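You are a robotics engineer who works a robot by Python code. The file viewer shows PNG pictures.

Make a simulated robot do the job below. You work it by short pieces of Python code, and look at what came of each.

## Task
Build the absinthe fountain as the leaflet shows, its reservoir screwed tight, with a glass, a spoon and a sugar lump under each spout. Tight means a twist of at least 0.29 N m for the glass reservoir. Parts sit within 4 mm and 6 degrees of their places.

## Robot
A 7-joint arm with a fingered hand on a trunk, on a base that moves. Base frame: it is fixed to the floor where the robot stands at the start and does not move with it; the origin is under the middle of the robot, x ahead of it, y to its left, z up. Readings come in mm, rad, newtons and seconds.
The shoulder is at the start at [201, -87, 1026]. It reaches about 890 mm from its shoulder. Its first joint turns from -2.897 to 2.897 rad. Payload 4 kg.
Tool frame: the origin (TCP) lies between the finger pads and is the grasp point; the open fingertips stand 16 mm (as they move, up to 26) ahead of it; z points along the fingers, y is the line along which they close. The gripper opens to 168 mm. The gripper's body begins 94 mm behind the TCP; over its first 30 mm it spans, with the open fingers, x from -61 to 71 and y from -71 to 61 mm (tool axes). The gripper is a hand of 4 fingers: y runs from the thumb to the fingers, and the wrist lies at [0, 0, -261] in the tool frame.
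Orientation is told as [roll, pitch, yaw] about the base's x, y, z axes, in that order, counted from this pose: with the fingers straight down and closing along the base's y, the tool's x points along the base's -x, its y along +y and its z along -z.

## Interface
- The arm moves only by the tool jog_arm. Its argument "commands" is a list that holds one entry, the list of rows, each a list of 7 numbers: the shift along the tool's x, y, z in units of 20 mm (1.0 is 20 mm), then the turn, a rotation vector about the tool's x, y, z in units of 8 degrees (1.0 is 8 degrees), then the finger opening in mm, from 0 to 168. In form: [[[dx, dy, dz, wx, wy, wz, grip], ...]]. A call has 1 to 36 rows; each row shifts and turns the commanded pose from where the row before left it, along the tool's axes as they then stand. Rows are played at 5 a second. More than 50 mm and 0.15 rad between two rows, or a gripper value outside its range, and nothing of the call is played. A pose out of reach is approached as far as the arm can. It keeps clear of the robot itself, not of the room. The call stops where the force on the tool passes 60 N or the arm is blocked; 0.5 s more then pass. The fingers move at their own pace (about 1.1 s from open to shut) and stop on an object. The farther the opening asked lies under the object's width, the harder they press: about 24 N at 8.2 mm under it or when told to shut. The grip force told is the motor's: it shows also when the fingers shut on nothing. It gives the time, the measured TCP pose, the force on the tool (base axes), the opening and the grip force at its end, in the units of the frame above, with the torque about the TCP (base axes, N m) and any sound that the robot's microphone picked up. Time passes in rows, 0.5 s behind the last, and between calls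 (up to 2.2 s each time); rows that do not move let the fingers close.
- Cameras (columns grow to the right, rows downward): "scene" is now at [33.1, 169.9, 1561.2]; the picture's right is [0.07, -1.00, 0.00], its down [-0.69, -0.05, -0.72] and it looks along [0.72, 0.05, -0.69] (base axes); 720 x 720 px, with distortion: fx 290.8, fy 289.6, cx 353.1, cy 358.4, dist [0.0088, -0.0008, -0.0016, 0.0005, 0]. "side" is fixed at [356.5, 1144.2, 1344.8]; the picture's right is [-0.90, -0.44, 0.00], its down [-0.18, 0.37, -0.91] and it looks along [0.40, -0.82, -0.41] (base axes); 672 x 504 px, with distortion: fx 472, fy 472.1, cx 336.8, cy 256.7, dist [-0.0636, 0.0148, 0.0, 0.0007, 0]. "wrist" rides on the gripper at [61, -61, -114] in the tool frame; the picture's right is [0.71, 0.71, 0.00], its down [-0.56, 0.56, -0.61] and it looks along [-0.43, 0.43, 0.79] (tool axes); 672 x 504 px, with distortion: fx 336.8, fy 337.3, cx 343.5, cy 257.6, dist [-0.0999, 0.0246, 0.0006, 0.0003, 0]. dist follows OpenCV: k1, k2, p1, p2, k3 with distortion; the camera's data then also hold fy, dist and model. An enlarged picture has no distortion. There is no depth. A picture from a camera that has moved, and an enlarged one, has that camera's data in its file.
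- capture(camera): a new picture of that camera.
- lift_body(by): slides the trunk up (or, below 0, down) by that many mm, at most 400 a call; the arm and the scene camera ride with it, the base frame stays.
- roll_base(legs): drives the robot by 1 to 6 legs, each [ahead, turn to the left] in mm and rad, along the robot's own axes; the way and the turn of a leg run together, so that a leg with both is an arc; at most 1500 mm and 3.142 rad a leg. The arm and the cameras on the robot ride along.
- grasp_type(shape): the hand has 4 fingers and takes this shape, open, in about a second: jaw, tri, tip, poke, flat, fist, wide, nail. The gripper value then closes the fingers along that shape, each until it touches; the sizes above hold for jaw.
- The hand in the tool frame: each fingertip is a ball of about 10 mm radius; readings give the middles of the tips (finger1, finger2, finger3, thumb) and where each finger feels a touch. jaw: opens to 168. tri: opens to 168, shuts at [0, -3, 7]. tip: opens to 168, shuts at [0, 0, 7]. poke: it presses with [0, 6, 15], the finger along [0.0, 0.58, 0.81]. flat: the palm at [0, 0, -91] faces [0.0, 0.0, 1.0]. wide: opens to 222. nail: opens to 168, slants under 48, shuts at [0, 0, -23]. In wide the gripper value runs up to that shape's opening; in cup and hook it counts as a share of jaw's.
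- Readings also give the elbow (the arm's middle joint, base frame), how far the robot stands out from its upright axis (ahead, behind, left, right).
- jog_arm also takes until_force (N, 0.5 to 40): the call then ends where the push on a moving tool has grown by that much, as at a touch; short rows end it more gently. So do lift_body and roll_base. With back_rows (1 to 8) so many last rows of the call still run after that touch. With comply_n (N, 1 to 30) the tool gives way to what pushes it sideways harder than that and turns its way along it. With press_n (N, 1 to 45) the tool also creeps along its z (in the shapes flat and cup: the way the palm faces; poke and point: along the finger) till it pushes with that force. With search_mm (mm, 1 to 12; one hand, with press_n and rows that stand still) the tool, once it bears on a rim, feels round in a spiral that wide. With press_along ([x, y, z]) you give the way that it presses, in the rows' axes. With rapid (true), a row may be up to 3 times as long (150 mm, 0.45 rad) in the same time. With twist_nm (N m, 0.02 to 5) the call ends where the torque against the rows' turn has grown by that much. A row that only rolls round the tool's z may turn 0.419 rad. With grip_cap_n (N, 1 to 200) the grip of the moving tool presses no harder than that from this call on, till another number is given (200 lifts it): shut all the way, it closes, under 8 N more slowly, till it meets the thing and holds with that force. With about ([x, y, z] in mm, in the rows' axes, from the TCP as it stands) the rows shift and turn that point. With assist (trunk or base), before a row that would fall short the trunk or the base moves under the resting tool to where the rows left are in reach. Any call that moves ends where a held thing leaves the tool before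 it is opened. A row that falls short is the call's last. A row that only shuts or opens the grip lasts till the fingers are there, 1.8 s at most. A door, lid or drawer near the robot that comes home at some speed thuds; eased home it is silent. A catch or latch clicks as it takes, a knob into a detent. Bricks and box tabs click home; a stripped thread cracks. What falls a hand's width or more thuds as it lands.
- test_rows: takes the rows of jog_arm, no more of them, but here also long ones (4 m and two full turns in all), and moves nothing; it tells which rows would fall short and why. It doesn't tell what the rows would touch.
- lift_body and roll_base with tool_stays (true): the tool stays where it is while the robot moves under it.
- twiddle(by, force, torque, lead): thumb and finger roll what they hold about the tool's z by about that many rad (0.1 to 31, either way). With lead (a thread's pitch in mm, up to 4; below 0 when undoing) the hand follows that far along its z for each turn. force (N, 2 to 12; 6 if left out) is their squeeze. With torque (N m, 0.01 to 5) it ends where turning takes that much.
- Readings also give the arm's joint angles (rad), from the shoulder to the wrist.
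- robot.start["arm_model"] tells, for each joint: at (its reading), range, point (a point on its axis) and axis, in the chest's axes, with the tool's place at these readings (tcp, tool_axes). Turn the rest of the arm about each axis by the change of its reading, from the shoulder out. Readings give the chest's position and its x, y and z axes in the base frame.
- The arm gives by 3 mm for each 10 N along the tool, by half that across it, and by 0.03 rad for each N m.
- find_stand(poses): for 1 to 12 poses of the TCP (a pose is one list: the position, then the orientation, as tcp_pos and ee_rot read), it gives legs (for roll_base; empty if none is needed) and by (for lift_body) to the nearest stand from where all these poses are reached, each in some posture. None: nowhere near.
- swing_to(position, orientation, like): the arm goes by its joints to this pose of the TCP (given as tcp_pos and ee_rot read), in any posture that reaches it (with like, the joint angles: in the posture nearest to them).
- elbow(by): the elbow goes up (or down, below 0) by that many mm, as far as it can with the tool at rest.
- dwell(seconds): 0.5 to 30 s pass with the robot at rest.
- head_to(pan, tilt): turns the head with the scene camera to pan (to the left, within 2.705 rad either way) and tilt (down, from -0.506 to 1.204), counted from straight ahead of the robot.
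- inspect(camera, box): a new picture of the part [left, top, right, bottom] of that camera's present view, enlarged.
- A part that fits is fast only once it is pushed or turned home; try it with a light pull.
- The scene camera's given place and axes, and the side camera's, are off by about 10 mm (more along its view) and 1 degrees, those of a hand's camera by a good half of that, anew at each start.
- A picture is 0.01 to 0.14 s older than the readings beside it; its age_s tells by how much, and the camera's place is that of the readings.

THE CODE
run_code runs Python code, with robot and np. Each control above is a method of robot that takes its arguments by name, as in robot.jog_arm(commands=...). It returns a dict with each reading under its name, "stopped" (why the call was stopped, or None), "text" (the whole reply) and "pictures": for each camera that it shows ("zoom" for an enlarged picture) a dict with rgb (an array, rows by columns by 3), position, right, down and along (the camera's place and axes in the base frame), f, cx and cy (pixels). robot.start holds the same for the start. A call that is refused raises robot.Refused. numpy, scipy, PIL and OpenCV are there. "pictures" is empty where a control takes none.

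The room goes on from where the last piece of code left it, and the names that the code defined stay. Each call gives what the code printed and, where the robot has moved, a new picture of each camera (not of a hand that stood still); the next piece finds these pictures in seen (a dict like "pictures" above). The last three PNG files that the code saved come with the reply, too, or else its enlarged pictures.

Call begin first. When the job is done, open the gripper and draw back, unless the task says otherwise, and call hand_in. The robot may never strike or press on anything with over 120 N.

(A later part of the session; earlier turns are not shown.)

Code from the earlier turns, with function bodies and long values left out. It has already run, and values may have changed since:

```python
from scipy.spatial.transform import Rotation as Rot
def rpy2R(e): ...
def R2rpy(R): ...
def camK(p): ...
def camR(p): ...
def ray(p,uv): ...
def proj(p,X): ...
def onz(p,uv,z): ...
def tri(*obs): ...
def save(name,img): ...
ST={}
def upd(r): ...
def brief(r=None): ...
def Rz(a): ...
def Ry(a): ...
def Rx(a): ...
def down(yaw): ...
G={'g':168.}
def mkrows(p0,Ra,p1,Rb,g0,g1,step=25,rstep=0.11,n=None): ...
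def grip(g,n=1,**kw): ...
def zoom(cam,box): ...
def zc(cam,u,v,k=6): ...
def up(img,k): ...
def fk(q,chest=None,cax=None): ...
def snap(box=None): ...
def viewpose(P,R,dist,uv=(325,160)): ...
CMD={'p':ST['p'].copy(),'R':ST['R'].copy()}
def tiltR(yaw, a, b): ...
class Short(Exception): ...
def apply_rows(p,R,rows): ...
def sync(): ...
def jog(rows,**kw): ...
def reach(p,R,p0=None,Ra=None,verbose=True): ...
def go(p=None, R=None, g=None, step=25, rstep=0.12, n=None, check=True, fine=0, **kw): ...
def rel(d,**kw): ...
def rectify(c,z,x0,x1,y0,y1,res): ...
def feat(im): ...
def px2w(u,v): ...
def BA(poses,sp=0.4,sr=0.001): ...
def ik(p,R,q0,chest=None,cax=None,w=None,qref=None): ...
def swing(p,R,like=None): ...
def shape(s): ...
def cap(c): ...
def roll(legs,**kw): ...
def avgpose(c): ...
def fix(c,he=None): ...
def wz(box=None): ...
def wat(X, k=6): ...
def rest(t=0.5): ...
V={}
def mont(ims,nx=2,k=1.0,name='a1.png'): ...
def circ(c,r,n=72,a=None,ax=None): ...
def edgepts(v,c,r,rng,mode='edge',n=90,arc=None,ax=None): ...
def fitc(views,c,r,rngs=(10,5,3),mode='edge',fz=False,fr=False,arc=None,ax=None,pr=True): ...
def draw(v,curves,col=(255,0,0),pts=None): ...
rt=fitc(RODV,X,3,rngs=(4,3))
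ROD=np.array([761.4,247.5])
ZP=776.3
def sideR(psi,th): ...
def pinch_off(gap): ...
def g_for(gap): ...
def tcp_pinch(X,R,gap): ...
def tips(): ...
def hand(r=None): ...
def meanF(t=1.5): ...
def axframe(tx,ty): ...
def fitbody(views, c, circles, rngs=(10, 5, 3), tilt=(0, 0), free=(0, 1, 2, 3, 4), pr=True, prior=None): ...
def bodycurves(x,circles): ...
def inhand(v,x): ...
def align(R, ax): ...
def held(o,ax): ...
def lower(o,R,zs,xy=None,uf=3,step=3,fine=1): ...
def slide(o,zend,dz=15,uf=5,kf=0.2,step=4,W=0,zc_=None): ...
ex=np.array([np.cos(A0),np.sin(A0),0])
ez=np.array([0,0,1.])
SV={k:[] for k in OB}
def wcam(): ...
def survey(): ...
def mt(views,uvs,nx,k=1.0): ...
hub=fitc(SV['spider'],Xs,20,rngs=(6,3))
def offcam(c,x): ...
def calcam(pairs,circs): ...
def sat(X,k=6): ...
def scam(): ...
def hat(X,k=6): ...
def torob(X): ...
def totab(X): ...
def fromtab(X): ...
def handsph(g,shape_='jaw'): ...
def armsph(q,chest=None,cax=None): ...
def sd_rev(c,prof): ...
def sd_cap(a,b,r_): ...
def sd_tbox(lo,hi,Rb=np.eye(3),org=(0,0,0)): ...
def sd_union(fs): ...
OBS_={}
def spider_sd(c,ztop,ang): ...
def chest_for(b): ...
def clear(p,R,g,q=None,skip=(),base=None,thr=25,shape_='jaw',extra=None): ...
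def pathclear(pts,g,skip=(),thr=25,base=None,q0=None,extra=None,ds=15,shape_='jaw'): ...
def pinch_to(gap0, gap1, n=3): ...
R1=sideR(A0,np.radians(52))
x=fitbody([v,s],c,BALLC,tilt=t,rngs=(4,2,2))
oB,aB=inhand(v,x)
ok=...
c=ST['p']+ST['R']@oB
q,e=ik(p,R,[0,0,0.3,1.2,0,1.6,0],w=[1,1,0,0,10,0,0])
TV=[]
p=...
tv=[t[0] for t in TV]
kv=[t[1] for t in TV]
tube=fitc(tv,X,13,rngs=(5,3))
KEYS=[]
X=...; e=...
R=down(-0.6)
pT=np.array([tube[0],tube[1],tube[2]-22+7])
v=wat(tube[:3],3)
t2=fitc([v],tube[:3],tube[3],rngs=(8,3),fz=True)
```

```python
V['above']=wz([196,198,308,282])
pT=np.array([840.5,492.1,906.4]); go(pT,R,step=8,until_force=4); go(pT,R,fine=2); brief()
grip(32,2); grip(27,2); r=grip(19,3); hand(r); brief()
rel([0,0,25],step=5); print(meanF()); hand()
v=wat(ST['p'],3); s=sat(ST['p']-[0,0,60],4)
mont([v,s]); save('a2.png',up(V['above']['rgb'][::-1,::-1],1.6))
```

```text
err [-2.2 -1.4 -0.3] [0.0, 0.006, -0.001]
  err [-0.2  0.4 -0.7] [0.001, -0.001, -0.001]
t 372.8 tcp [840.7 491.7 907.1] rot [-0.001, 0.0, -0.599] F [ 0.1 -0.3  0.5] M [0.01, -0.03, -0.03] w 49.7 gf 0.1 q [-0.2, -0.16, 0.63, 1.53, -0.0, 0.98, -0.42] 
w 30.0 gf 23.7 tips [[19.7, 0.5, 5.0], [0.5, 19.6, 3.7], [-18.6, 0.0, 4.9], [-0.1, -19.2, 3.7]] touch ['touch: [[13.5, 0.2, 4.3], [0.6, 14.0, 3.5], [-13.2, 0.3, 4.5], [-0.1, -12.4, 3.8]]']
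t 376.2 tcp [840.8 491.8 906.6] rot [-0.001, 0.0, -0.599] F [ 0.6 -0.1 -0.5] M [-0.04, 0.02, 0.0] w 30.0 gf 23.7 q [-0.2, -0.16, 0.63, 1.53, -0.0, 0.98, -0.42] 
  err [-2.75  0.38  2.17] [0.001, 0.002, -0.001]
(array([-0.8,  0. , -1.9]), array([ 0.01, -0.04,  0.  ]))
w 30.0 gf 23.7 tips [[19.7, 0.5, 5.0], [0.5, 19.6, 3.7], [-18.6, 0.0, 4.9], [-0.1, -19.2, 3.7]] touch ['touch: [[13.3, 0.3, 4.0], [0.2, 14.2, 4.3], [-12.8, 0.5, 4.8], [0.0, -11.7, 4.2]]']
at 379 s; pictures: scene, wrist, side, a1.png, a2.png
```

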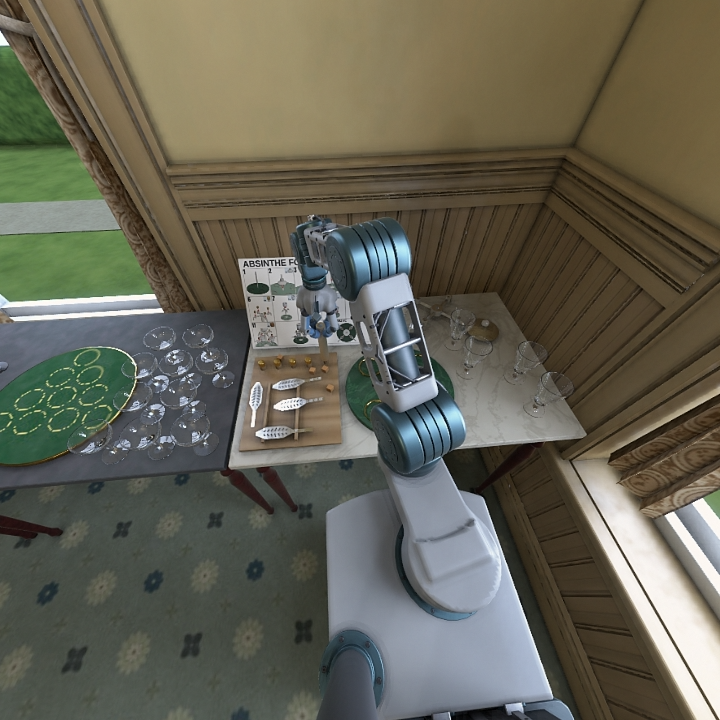

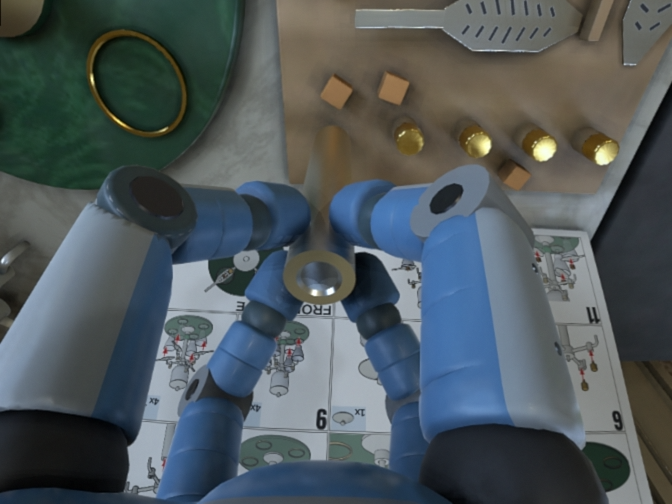

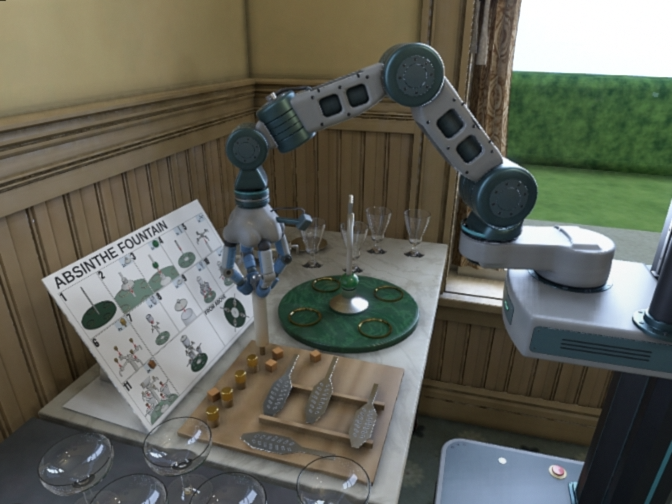

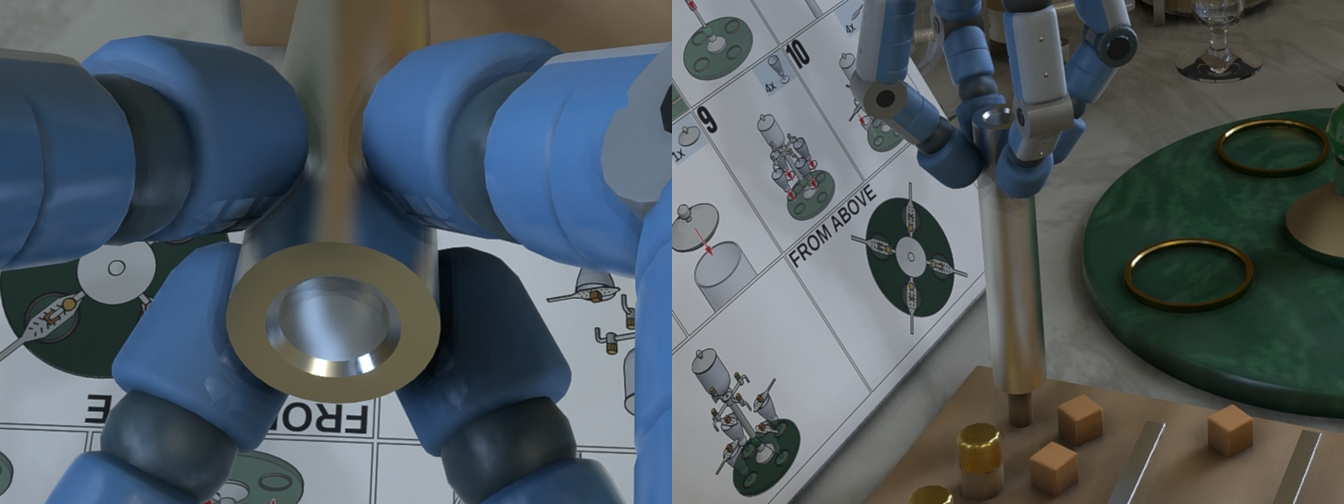

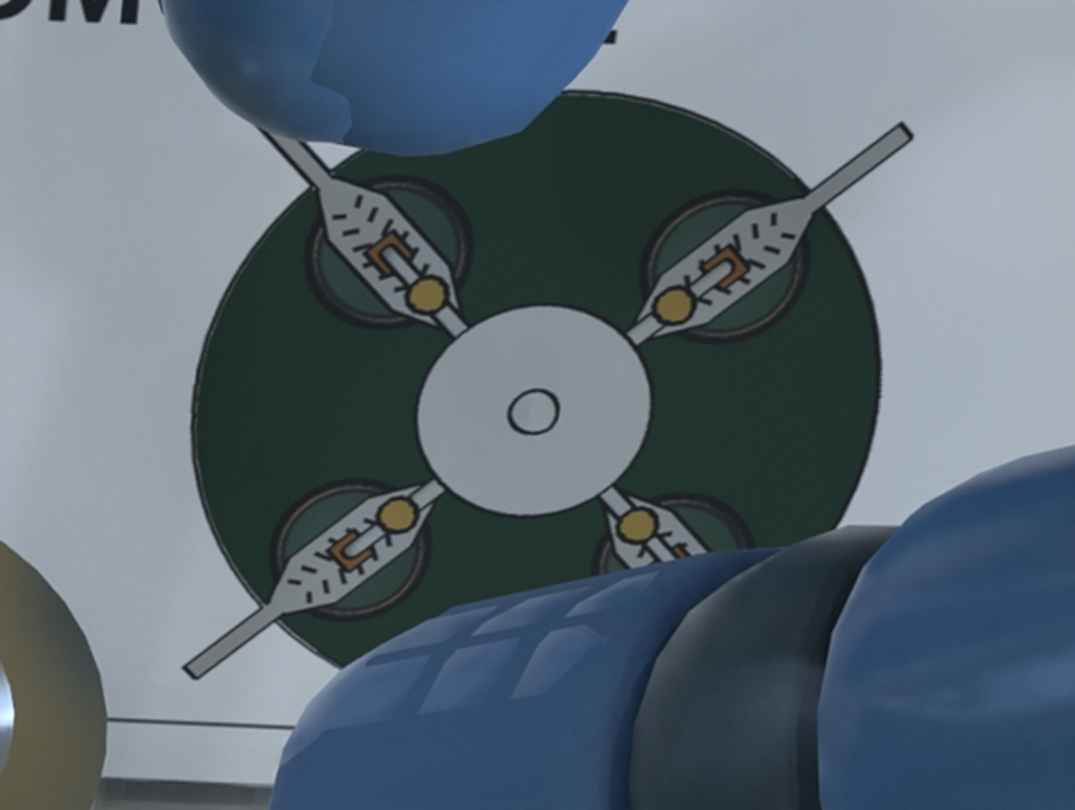

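```python
rel([-1.5,0,50],step=5,until_force=5); brief()
go([838,488,1120],R,step=20)
pathclear([(CMD['p'],CMD['R']),([780,330,1215],R),([*ROD,1215],R)],20,thr=50)
go([780,330,1220],R,step=20); go([*ROD,1220],R,step=12); go([*ROD,1202],R,step=6,fine=3); rest(1); brief(); hand()
v=wat(ST['p']+[0,0,5],3); v2=wat([*ROD,1060],6); s=sat([*ROD,1120],4); s2=sat([*ROD,1070],6)
TL=153.; c=ST['p']+[0,0,15-TL]
cv_=[circ(c,13.3),circ(c+[0,0,TL],13.3),circ(rt[:3],3)]
mont([draw(x_,cv_) for x_ in (v,v2,s,s2)])
```

```text
err [-2.95 -0.62  1.38] [0.001, 0.002, -0.001]
t 381.8 tcp [839.1 492.5 981. ] rot [-0.001, 0.0, -0.599] F [-0.7  0.  -1.1] M [-0.01, -0.01, -0.01] w 30.0 gf 24.2 q [-0.21, -0.16, 0.52, 1.44, -0.0, 1.18, -0.42] 
  err [ 3.4 -0.6  1.4] [0.001, -0.001, -0.001]
clear [] ikerr 0.0 qend [ 0.12 -0.06 -0.06  1.38  0.    1.82 -0.85]
t 393.0 tcp [ 761.7  248.  1201.9] rot [-0.001, 0.0, -0.599] F [-0.9 -0.1 -1.8] M [0.0, 0.01, -0.01] w 30.1 gf 24.2 q [0.16, -0.13, -0.07, 1.45, -0.0, 1.77, -0.82] 
w 30.1 gf 24.2 tips [[18.9, 0.2, 3.8], [0.5, 19.6, 3.7], [-18.6, 0.0, 4.9], [-0.1, -19.2, 3.7]] touch ['touch: [[13.1, -0.1, 3.8], [0.0, 14.3, 3.9], [-13.1, 0.0, 4.6], [-0.4, -13.4, 3.4]]']
at 393 s; pictures: scene, wrist, side, a1.png
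```

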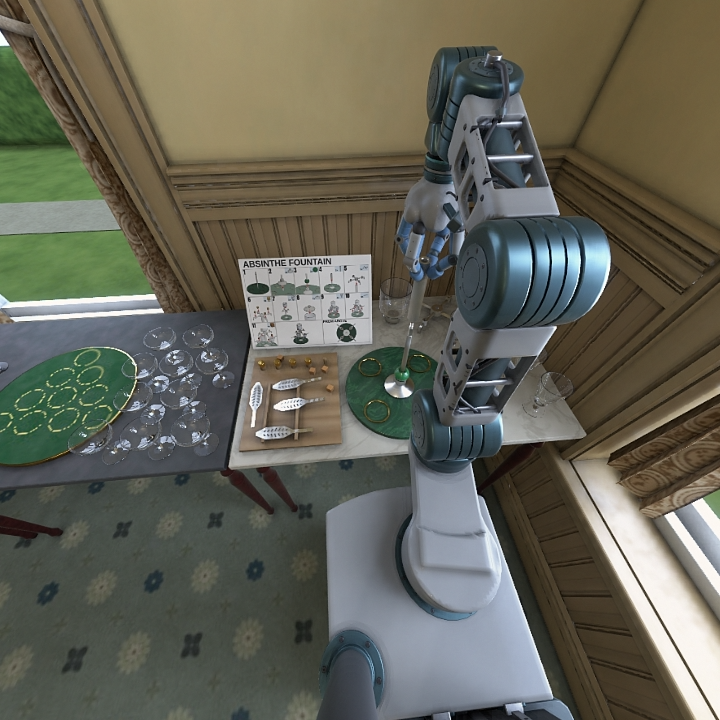

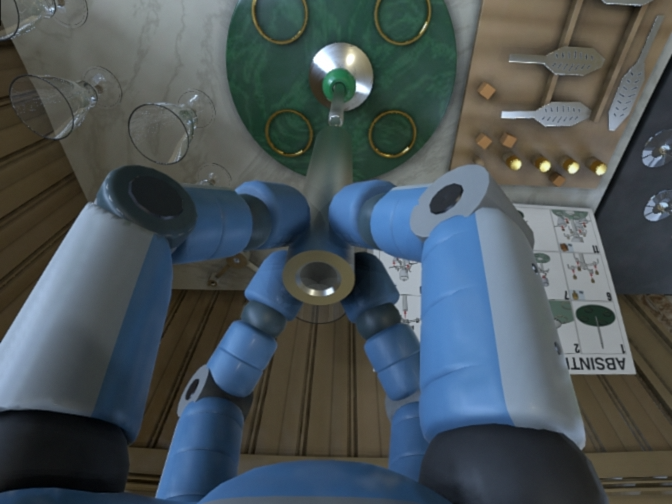

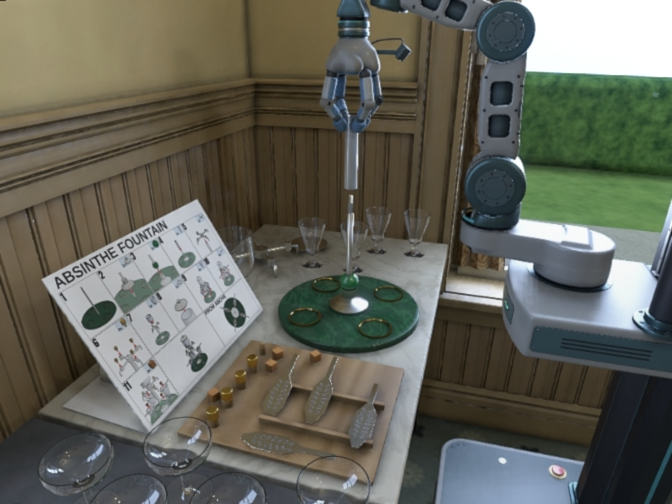

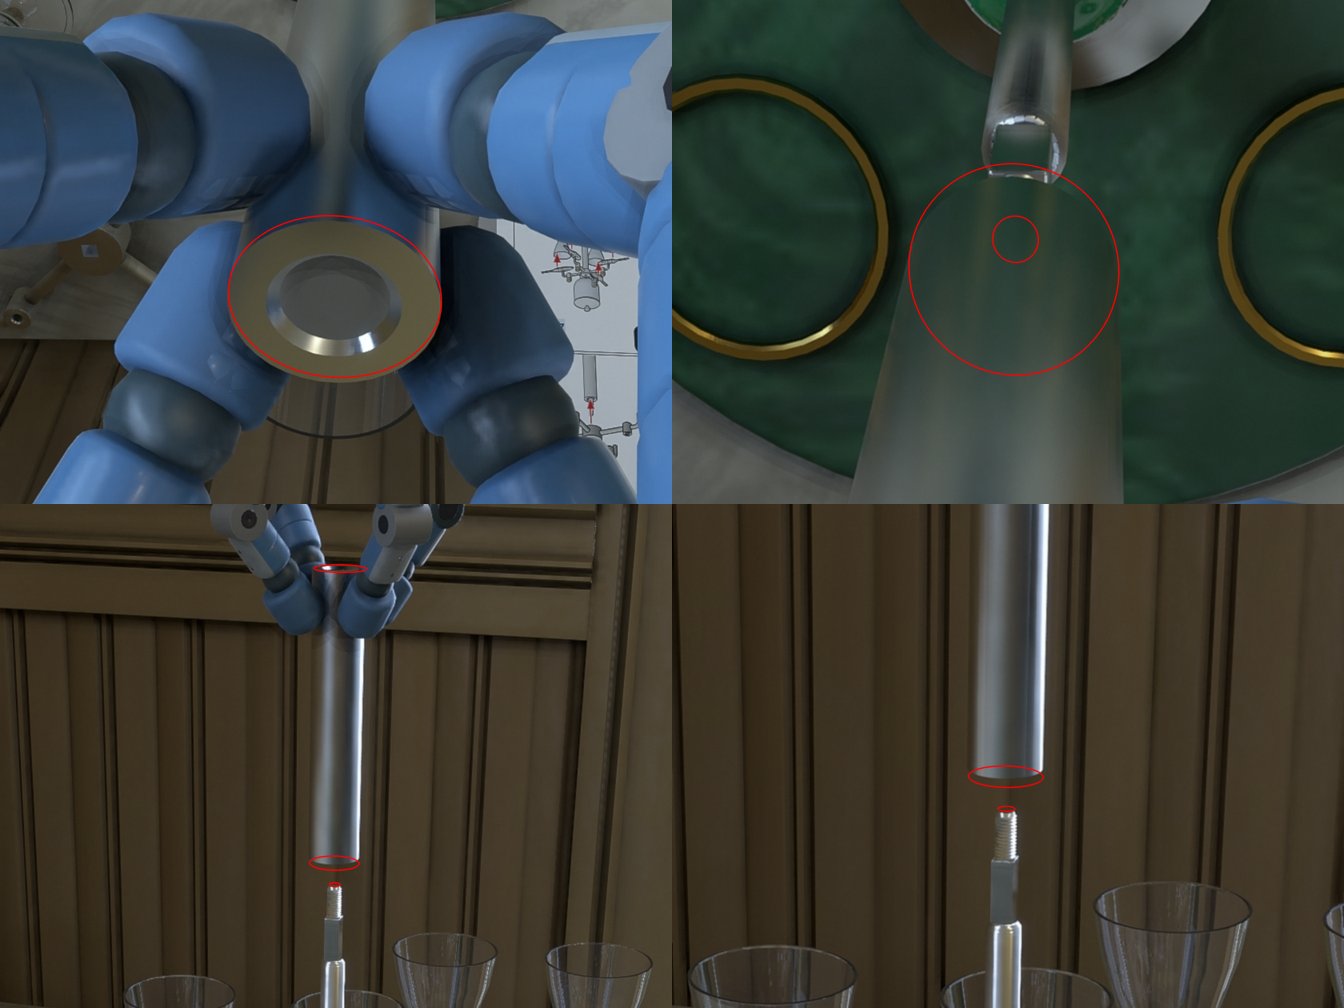

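```python
oT=ST['R'].T@np.array([-0.7,0.2,15-151.]); R1=CMD['R'].copy()
ok=lower(oT,R1,[1056,1040,1025,1005,990])
print(ok)
if ok: ok=slide(oT,867,W=1.5); print(ok)
if ok:
    r=rel([0,0,-12],step=1,until_force=3); brief(); print(ST['p']+ST['R']@oT); print(meanF())
hand()
mont([wat(ST['p']+[0,0,15],2.5),sat([*ROD,940],4)])
```

```text
z 1056 part [ 761.5  246.9 1056.8] F [0.7, 0.4, -2.2] M [0.01, -0.04, 0.03] gf 23.9
z 1040 part [ 761.   247.4 1039.6] F [0.7, -0.3, -1.8] M [-0.02, 0.01, -0.01] gf 24.1
z 1025 part [ 761.3  246.1 1023.4] F [1.0, -1.2, -1.9] M [0.03, 0.0, 0.02] gf 23.9
z 1005 part [ 760.1  245.7 1006.2] F [-0.2, 0.1, -1.7] M [-0.02, -0.01, 0.01] gf 24.1
z 990 part [762.3  247.82 991.6 ] F [-0.9, -0.3, -1.8] M [-0.02, 0.06, 0.01] gf 23.9
True
part [762.8  248.42 977.3 ] F [0.1, -0.8, -2.0] gf 24.0
part [761.58 248.37 961.5 ] F [-1.2, 0.7, -1.8] gf 24.4
part [760.6  247.12 946.  ] F [-0.2, 0.0, -1.4] gf 24.2
part [762.98 248.77 931.1 ] F [-0.8, 0.1, -1.9] gf 23.7
part [762.88 247.37 918.1 ] F [-1.7, -1.1, -0.6] gf 24.1
part [762.28 248.57 901.9 ] F [-1.6, -0.5, -2.1] gf 23.6
part [762.36 247.24 887.1 ] F [-1.1, 0.1, -1.0] gf 23.9
part [760.98 247.87 872.2 ] F [-0.6, 0.6, -0.6] gf 23.9
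part [761.1  247.72 868.  ] F [-1.2, 0.2, -0.9] gf 24.4
True
STOPPED stopped in row 9: the force on the tool changed by as much as was asked; the commanded pose now lies on the row's line, as far along as the tool got
t 414.8 tcp [761.8 247.4 996.3] rot [0.003, -0.004, -0.602] F [-0.6  0.  -0.9] M [-0.01, 0.01, -0.03] w 29.9 gf 23.9 q [0.18, -0.17, -0.04, 2.15, 0.0, 1.03, -0.81] STOP:stopped in row 9: the force on the tool changed by as much as was asked; the commanded pose now lies on the row's line, as far along as the tool got
[761.86 247.74 860.3 ]
(array([-1.3,  0.1, -1.7]), array([0.03, 0.02, 0.02]))
w 30.0 gf 23.8 tips [[18.9, 0.2, 3.8], [-0.1, 19.0, 3.8], [-18.6, 0.0, 4.9], [-0.1, -19.2, 3.7]] touch ['touch: [[12.8, -0.2, 4.7], [-0.1, 13.1, 3.8], [-13.2, 0.5, 4.3], [0.4, -13.2, 3.9]]']
at 416 s; pictures: scene, wrist, side, a1.png
```

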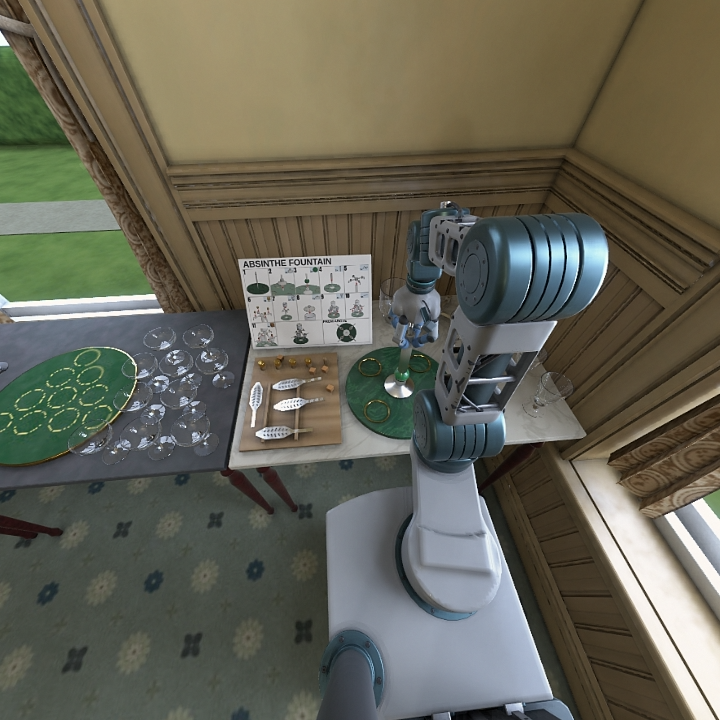

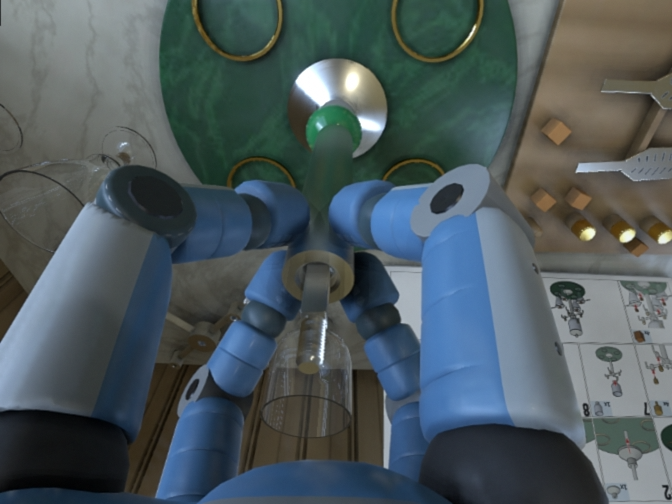

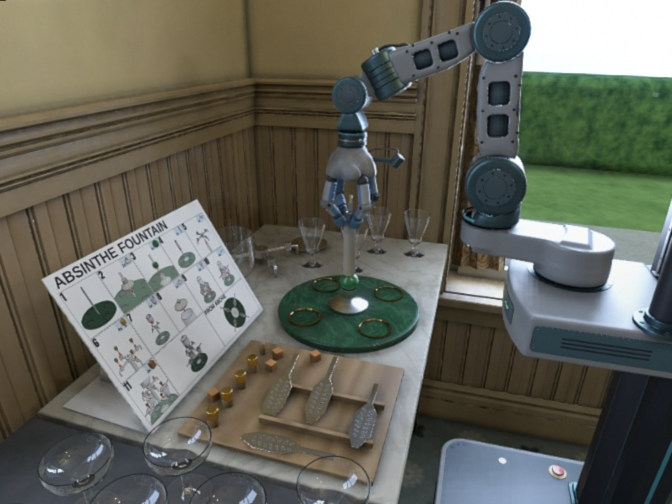

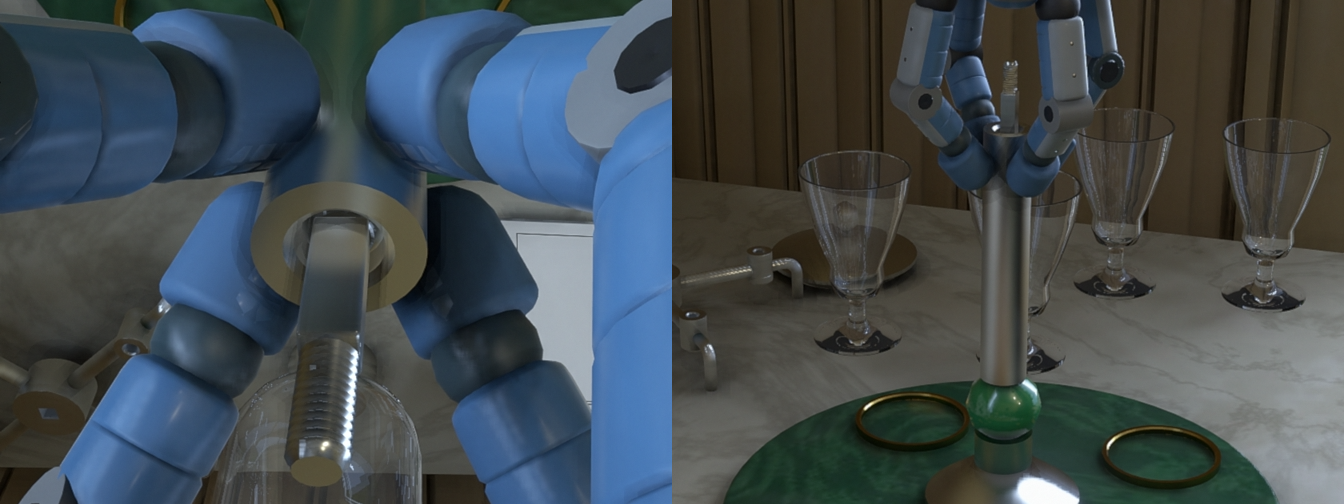

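```python
rel([0,0,-0.5]); grip(60,2); rel([0,0,120],step=15)
OBS_['rod']=sd_rev([*ROD,ZP],[(46,0),(46,8),(17,30),(17,50),(21,67),(13.5,84),(13.5,235),(6,235.1),(6,276)])
go([790,110,1130],down(-1.0)); brief()
R=down(np.radians(-80.5)); pS=np.array([1110.1,105.3,796.5])
b=np.array(ST['robot x, y, heading']); b2=b+[140*np.cos(b[2]),140*np.sin(b[2]),0]; print(b2,totab([*b2[:2],0]))
d=np.r_[b2[:2]-b[:2],0]
pathclear([(CMD['p']+d,CMD['R']),(pS+[0,0,190],R),(pS,R)],58,thr=60,base=b2)
```

```text
err [-0.1 -0.3 -3.3] [0.0, -0.006, -0.0]
t 422.4 tcp [ 790.1  110.3 1133.3] rot [-0.005, 0.003, -1.0] F [-0.2  0.2  0.1] M [0.02, -0.01, 0.01] w 59.6 gf 0.1 q [0.37, -0.02, 0.0, 1.61, 0.05, 1.53, -0.79] 
[384.78 214.49   0.17] [-376.51   34.2     0.  ]
clear [(6.3, 'spider', 't2'), (18.2, 'table', 't0'), (33.8, 'res', 'k0'), (35.9, 'g1', 'k3'), (56.3, 'wallB', 'k1')] ikerr 0.0 qend [ 0.31  0.05  1.14  1.03  0.    0.98 -0.35]
at 422 s; pictures: scene, wrist, side
```

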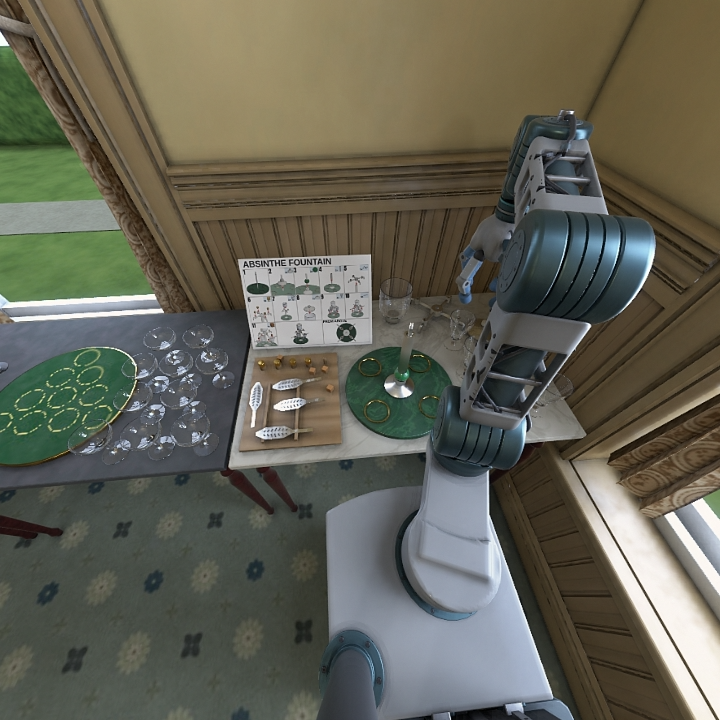

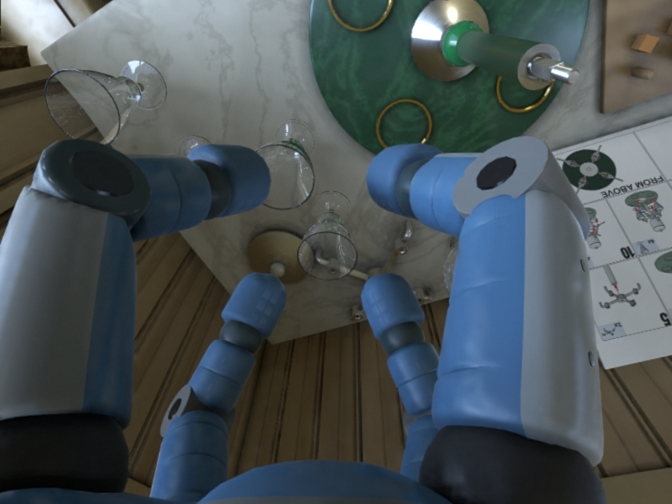

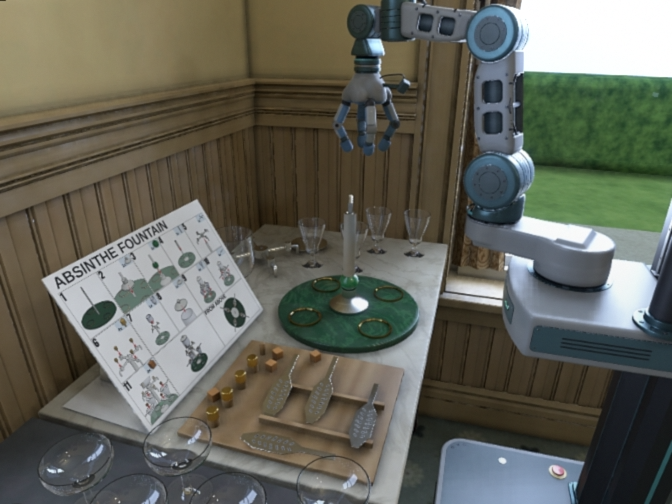

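```python
roll([[140,0]]); brief()
grip(58); go(pS+[0,0,190],R); rest(); brief()
SV['res'].append(wat([1090,271,860],2.5))
go(pS+[0,0,55],R,step=15,fine=2); rest(); brief()
v=wat(hub[:3],3); h2=fitc([v],hub[:3],21,rngs=(8,3),fz=True)
mont([draw(v,[circ(h2[:3],h2[3])],pts=tips()),sat(hub[:3],4)])
```

```text
base [390.6, 214.5, 0.182]
t 423.7 tcp [ 926.8  134.4 1133. ] rot [-0.005, 0.003, -0.998] F [ 0.2  0.9 -0.5] M [0.01, -0.03, -0.03] w 59.6 gf 0.0 q [0.37, -0.02, 0.0, 1.61, 0.07, 1.53, -0.81] 
  err [ 0.7 -0.4 -3.9] [-0.003, -0.0, 0.0]
t 428.4 tcp [1109.2  105.7  990.7] rot [0.002, 0.001, -1.405] F [-0.3 -0.1  0. ] M [-0.01, 0.0, 0.05] w 58.4 gf 0.1 q [0.32, 0.05, 0.83, 0.88, -0.02, 1.42, -0.34] 
  err [-1.3  2.6 -2.6] [-0.001, 0.002, 0.0]
t 432.2 tcp [1111.5  103.   854.5] rot [0.0, -0.009, -1.406] F [-0.4  0.4 -0.2] M [0.0, -0.01, 0.04] w 58.4 gf 0.0 q [0.31, 0.06, 1.0, 1.08, 0.01, 1.07, -0.36] 
fit [1110.89  103.89  802.1    20.95] med px 0.4 90
at 432 s; pictures: scene, wrist, side, a1.png
```

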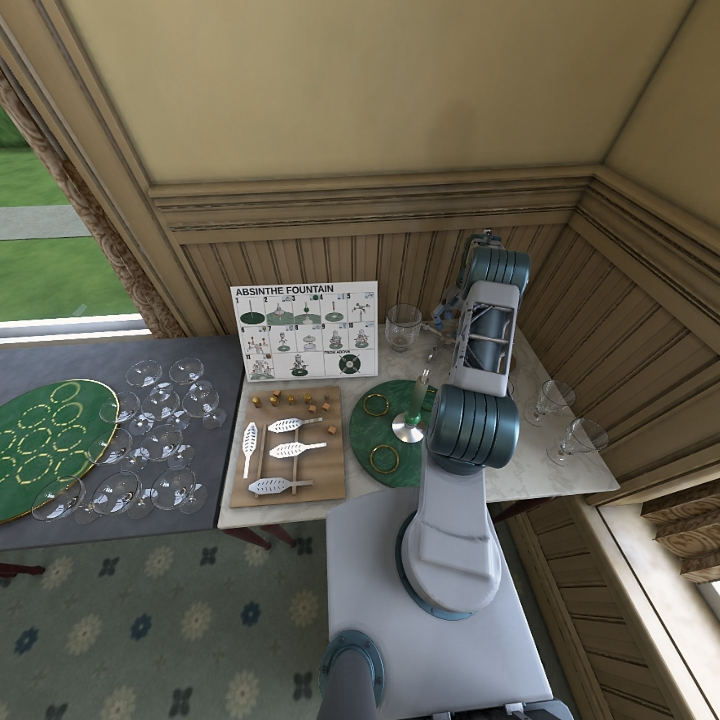

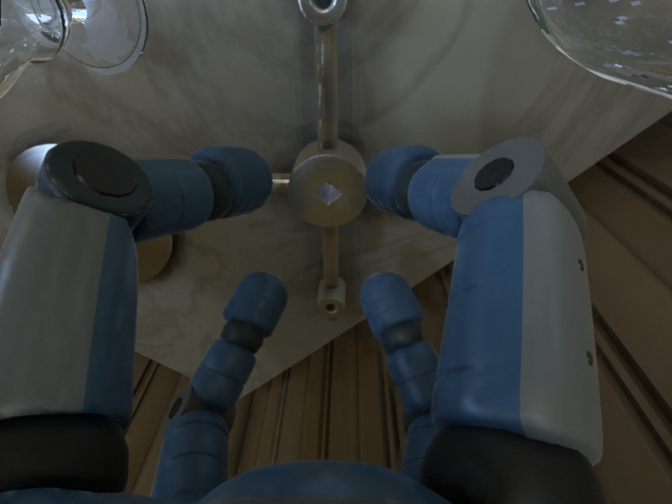

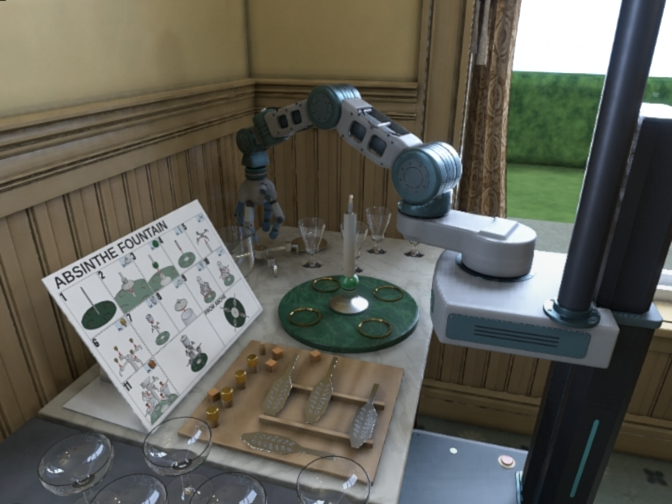

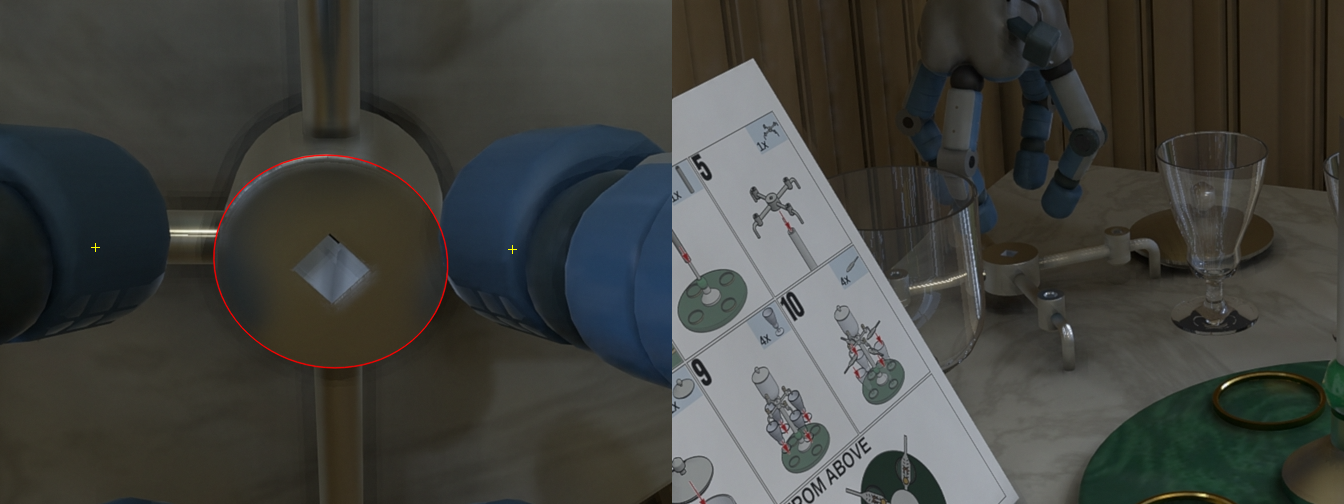

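```python
pS=np.array([1110.5,104.6,796.5])
def settle(p,R=None,tol=0.8,n=4,k=0.6):
    R=CMD['R'] if R is None else R; p=np.array(p,float)
    for i in range(n):
        e=p-ST['p']; er=Rot.from_matrix(R@ST['R'].T).as_rotvec()
        if np.linalg.norm(e)<tol and np.linalg.norm(er)<0.006: break
        er=er*(np.linalg.norm(er)>0.004)
        jog(mkrows(CMD['p'],CMD['R'],CMD['p']+k*e,Rot.from_rotvec(k*er).as_matrix()@CMD['R'],G['g'],G['g'],n=2)+[[0,0,0,0,0,0,G['g']]])
    print('settled',p-ST['p'],np.round(Rot.from_matrix(R@ST['R'].T).as_rotvec(),3).tolist())
def mv(p,R=None,**kw):
    # move by the measured difference (keeps the present aim-to-pose offset)
    dR=np.eye(3) if R is None else R@ST['R'].T
    rows=mkrows(CMD['p'],CMD['R'],CMD['p']+np.array(p,float)-ST['p'],dR@CMD['R'],G['g'],G['g'],kw.pop('step',10))
    return jog(rows,**kw)
mv(pS+[0,0,12],R,step=8); brief(); mv(pS,R,step=4,until_force=5); settle(pS,R)
grip(46,2); r=grip(33,3); hand(r); brief()
rel([0,0,20],step=5); print(meanF()); hand()
v=wat(ST['p'],2.5); s=sat(ST['p'],4); mont([v,s])
```

```text
t 433.7 tcp [1109.2  105.7  807.3] rot [0.0, 0.003, -1.406] F [0.1 0.1 0. ] M [0.02, 0.01, 0.01] w 58.4 gf 0.0 q [0.31, 0.06, 1.09, 1.08, -0.0, 0.98, -0.36] 
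settled [-1.3 -0.2  0.1] [-0.002, -0.0, 0.001]
w 39.8 gf 18.5 tips [[27.8, -0.1, 6.3], [-0.3, 26.9, 6.8], [-26.8, -0.2, 5.8], [-0.1, -27.6, 5.8]] touch ['touch: [[21.3, 0.0, 5.3], [0.2, 19.8, 5.9], [-21.2, -1.4, 6.0], [-0.2, -21.7, 5.9]]']
t 440.4 tcp [1112.3  104.1  796. ] rot [0.0, 0.003, -1.406] F [ 0.3 -0.3  0.2] M [0.01, -0.03, -0.02] w 39.8 gf 18.5 q [0.32, 0.06, 1.13, 1.04, -0.0, 0.98, -0.36] 
  err [-1.5  -0.21 -2.67] [0.002, 0.002, 0.003]
(array([ 0.4,  0.6, -1.8]), array([-0.02, -0.01,  0.  ]))
w 39.8 gf 21.1 tips [[27.8, -0.1, 6.3], [-0.3, 26.9, 6.8], [-26.8, -0.2, 5.8], [-0.1, -27.6, 5.8]] touch ['touch: [[20.6, -0.4, 6.3], [0.5, 19.9, 7.1], [-21.5, -0.4, 5.7], [0.2, -21.8, 6.3]]']
at 443 s; pictures: scene, wrist, side, a1.png
```

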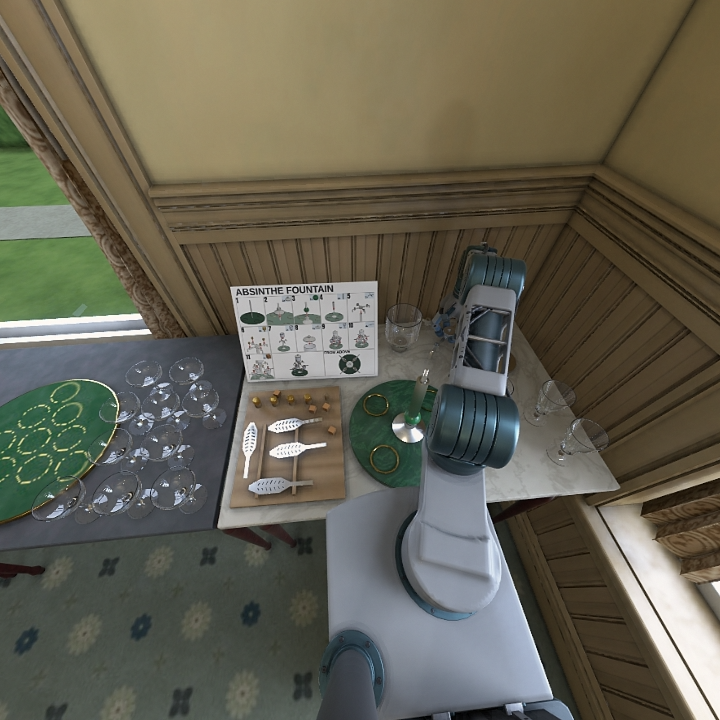

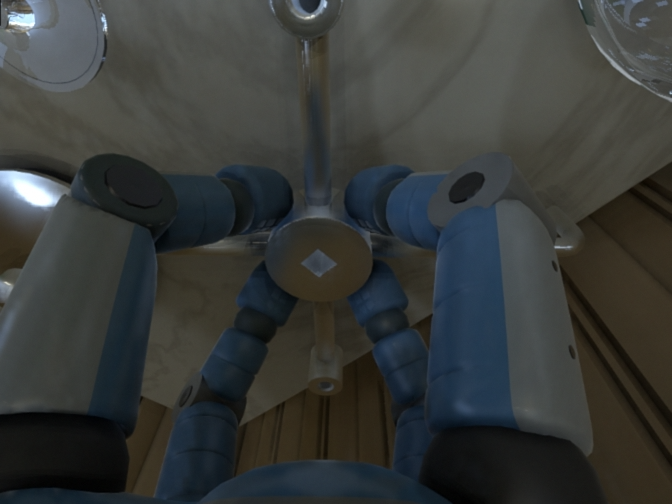

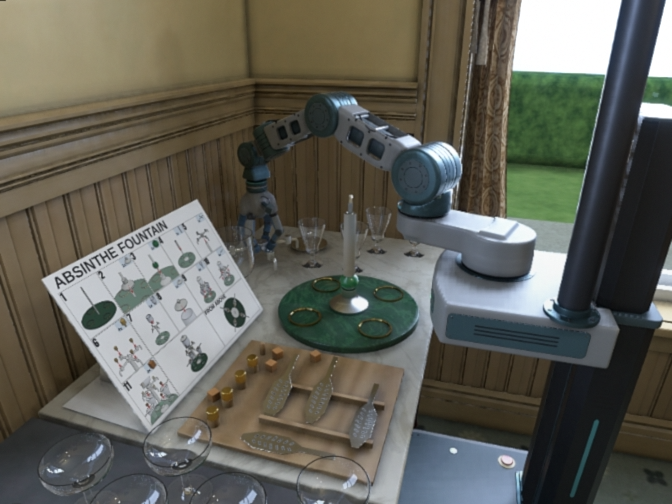

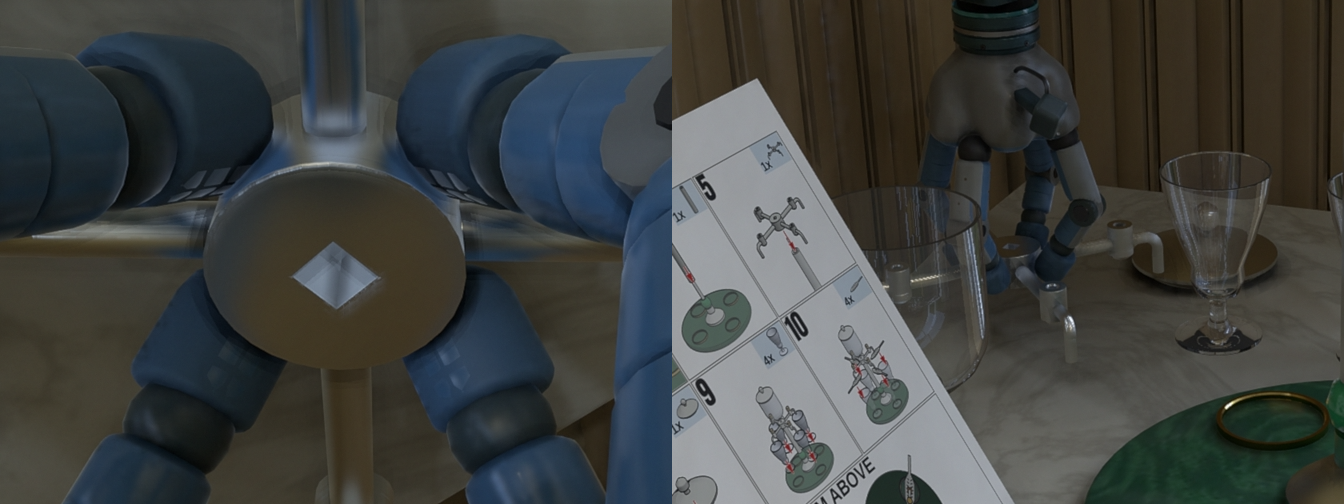

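```python
go([1108,105,985],R,step=12); go([1040,110,1060],R,step=15); go([990,110,1130],R,step=15); hand()
roll([[-170,0]]); brief()
R=down(np.radians(-79.8))
go([*ROD,1125],R,step=15); go([*ROD,1085],R,step=8); settle([*ROD,1085],R); rest(1); brief()
v=wat(ST['p'],3); vw=wz([150,0,500,262]); vf=wat(ST['p']+ST['R']@np.array([-60,60,-6]),6); vn=wat(ST['p']+ST['R']@np.array([60,-60,-6]),6); s=sat([*ROD,1060],6); s2=sat([*ROD,1060],3)
mont([v,vf,vn,s,s2,vw],nx=3,k=0.95)
```

```text
err [-1.7  1.3 -1.8] [-0.002, -0.0, 0.001]
  err [-3.5 -1.  -2. ] [-0.002, 0.002, 0.001]
  err [-1.7 -0.4 -2.9] [-0.001, 0.001, 0.0]
w 40.0 gf 20.6 tips [[27.8, -0.1, 6.3], [-0.3, 26.9, 6.8], [-26.8, -0.2, 5.8], [-0.1, -27.6, 5.8]] touch ['touch: [[20.5, -1.2, 5.5], [0.3, 20.0, 5.6], [-20.7, -1.2, 5.8], [-0.2, -21.7, 5.6]]']
base [225.4, 186.4, 0.173]
t 452.3 tcp [ 824.9   79.2 1132.6] rot [0.0, 0.0, -1.408] F [ 0.4  0.7 -1.5] M [-0.02, 0.02, 0.01] w 40.0 gf 20.9 q [0.33, 0.08, 0.27, 1.28, 0.0, 1.59, -0.4] 
  err [-1.5  0.8 -3.6] [0.005, 0.001, -0.002]
settled [ 1.2  0.  -0.4] [-0.005, -0.003, 0.0]
t 463.0 tcp [ 760.1  247.4 1085.5] rot [-0.002, 0.005, -1.393] F [ 0.1  0.1 -2.5] M [-0.01, 0.02, 0.01] w 39.5 gf 19.5 q [0.05, 0.04, -0.03, 1.81, -0.03, 1.36, -0.06]
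at 463 s; pictures: scene, wrist, side, a1.png
```

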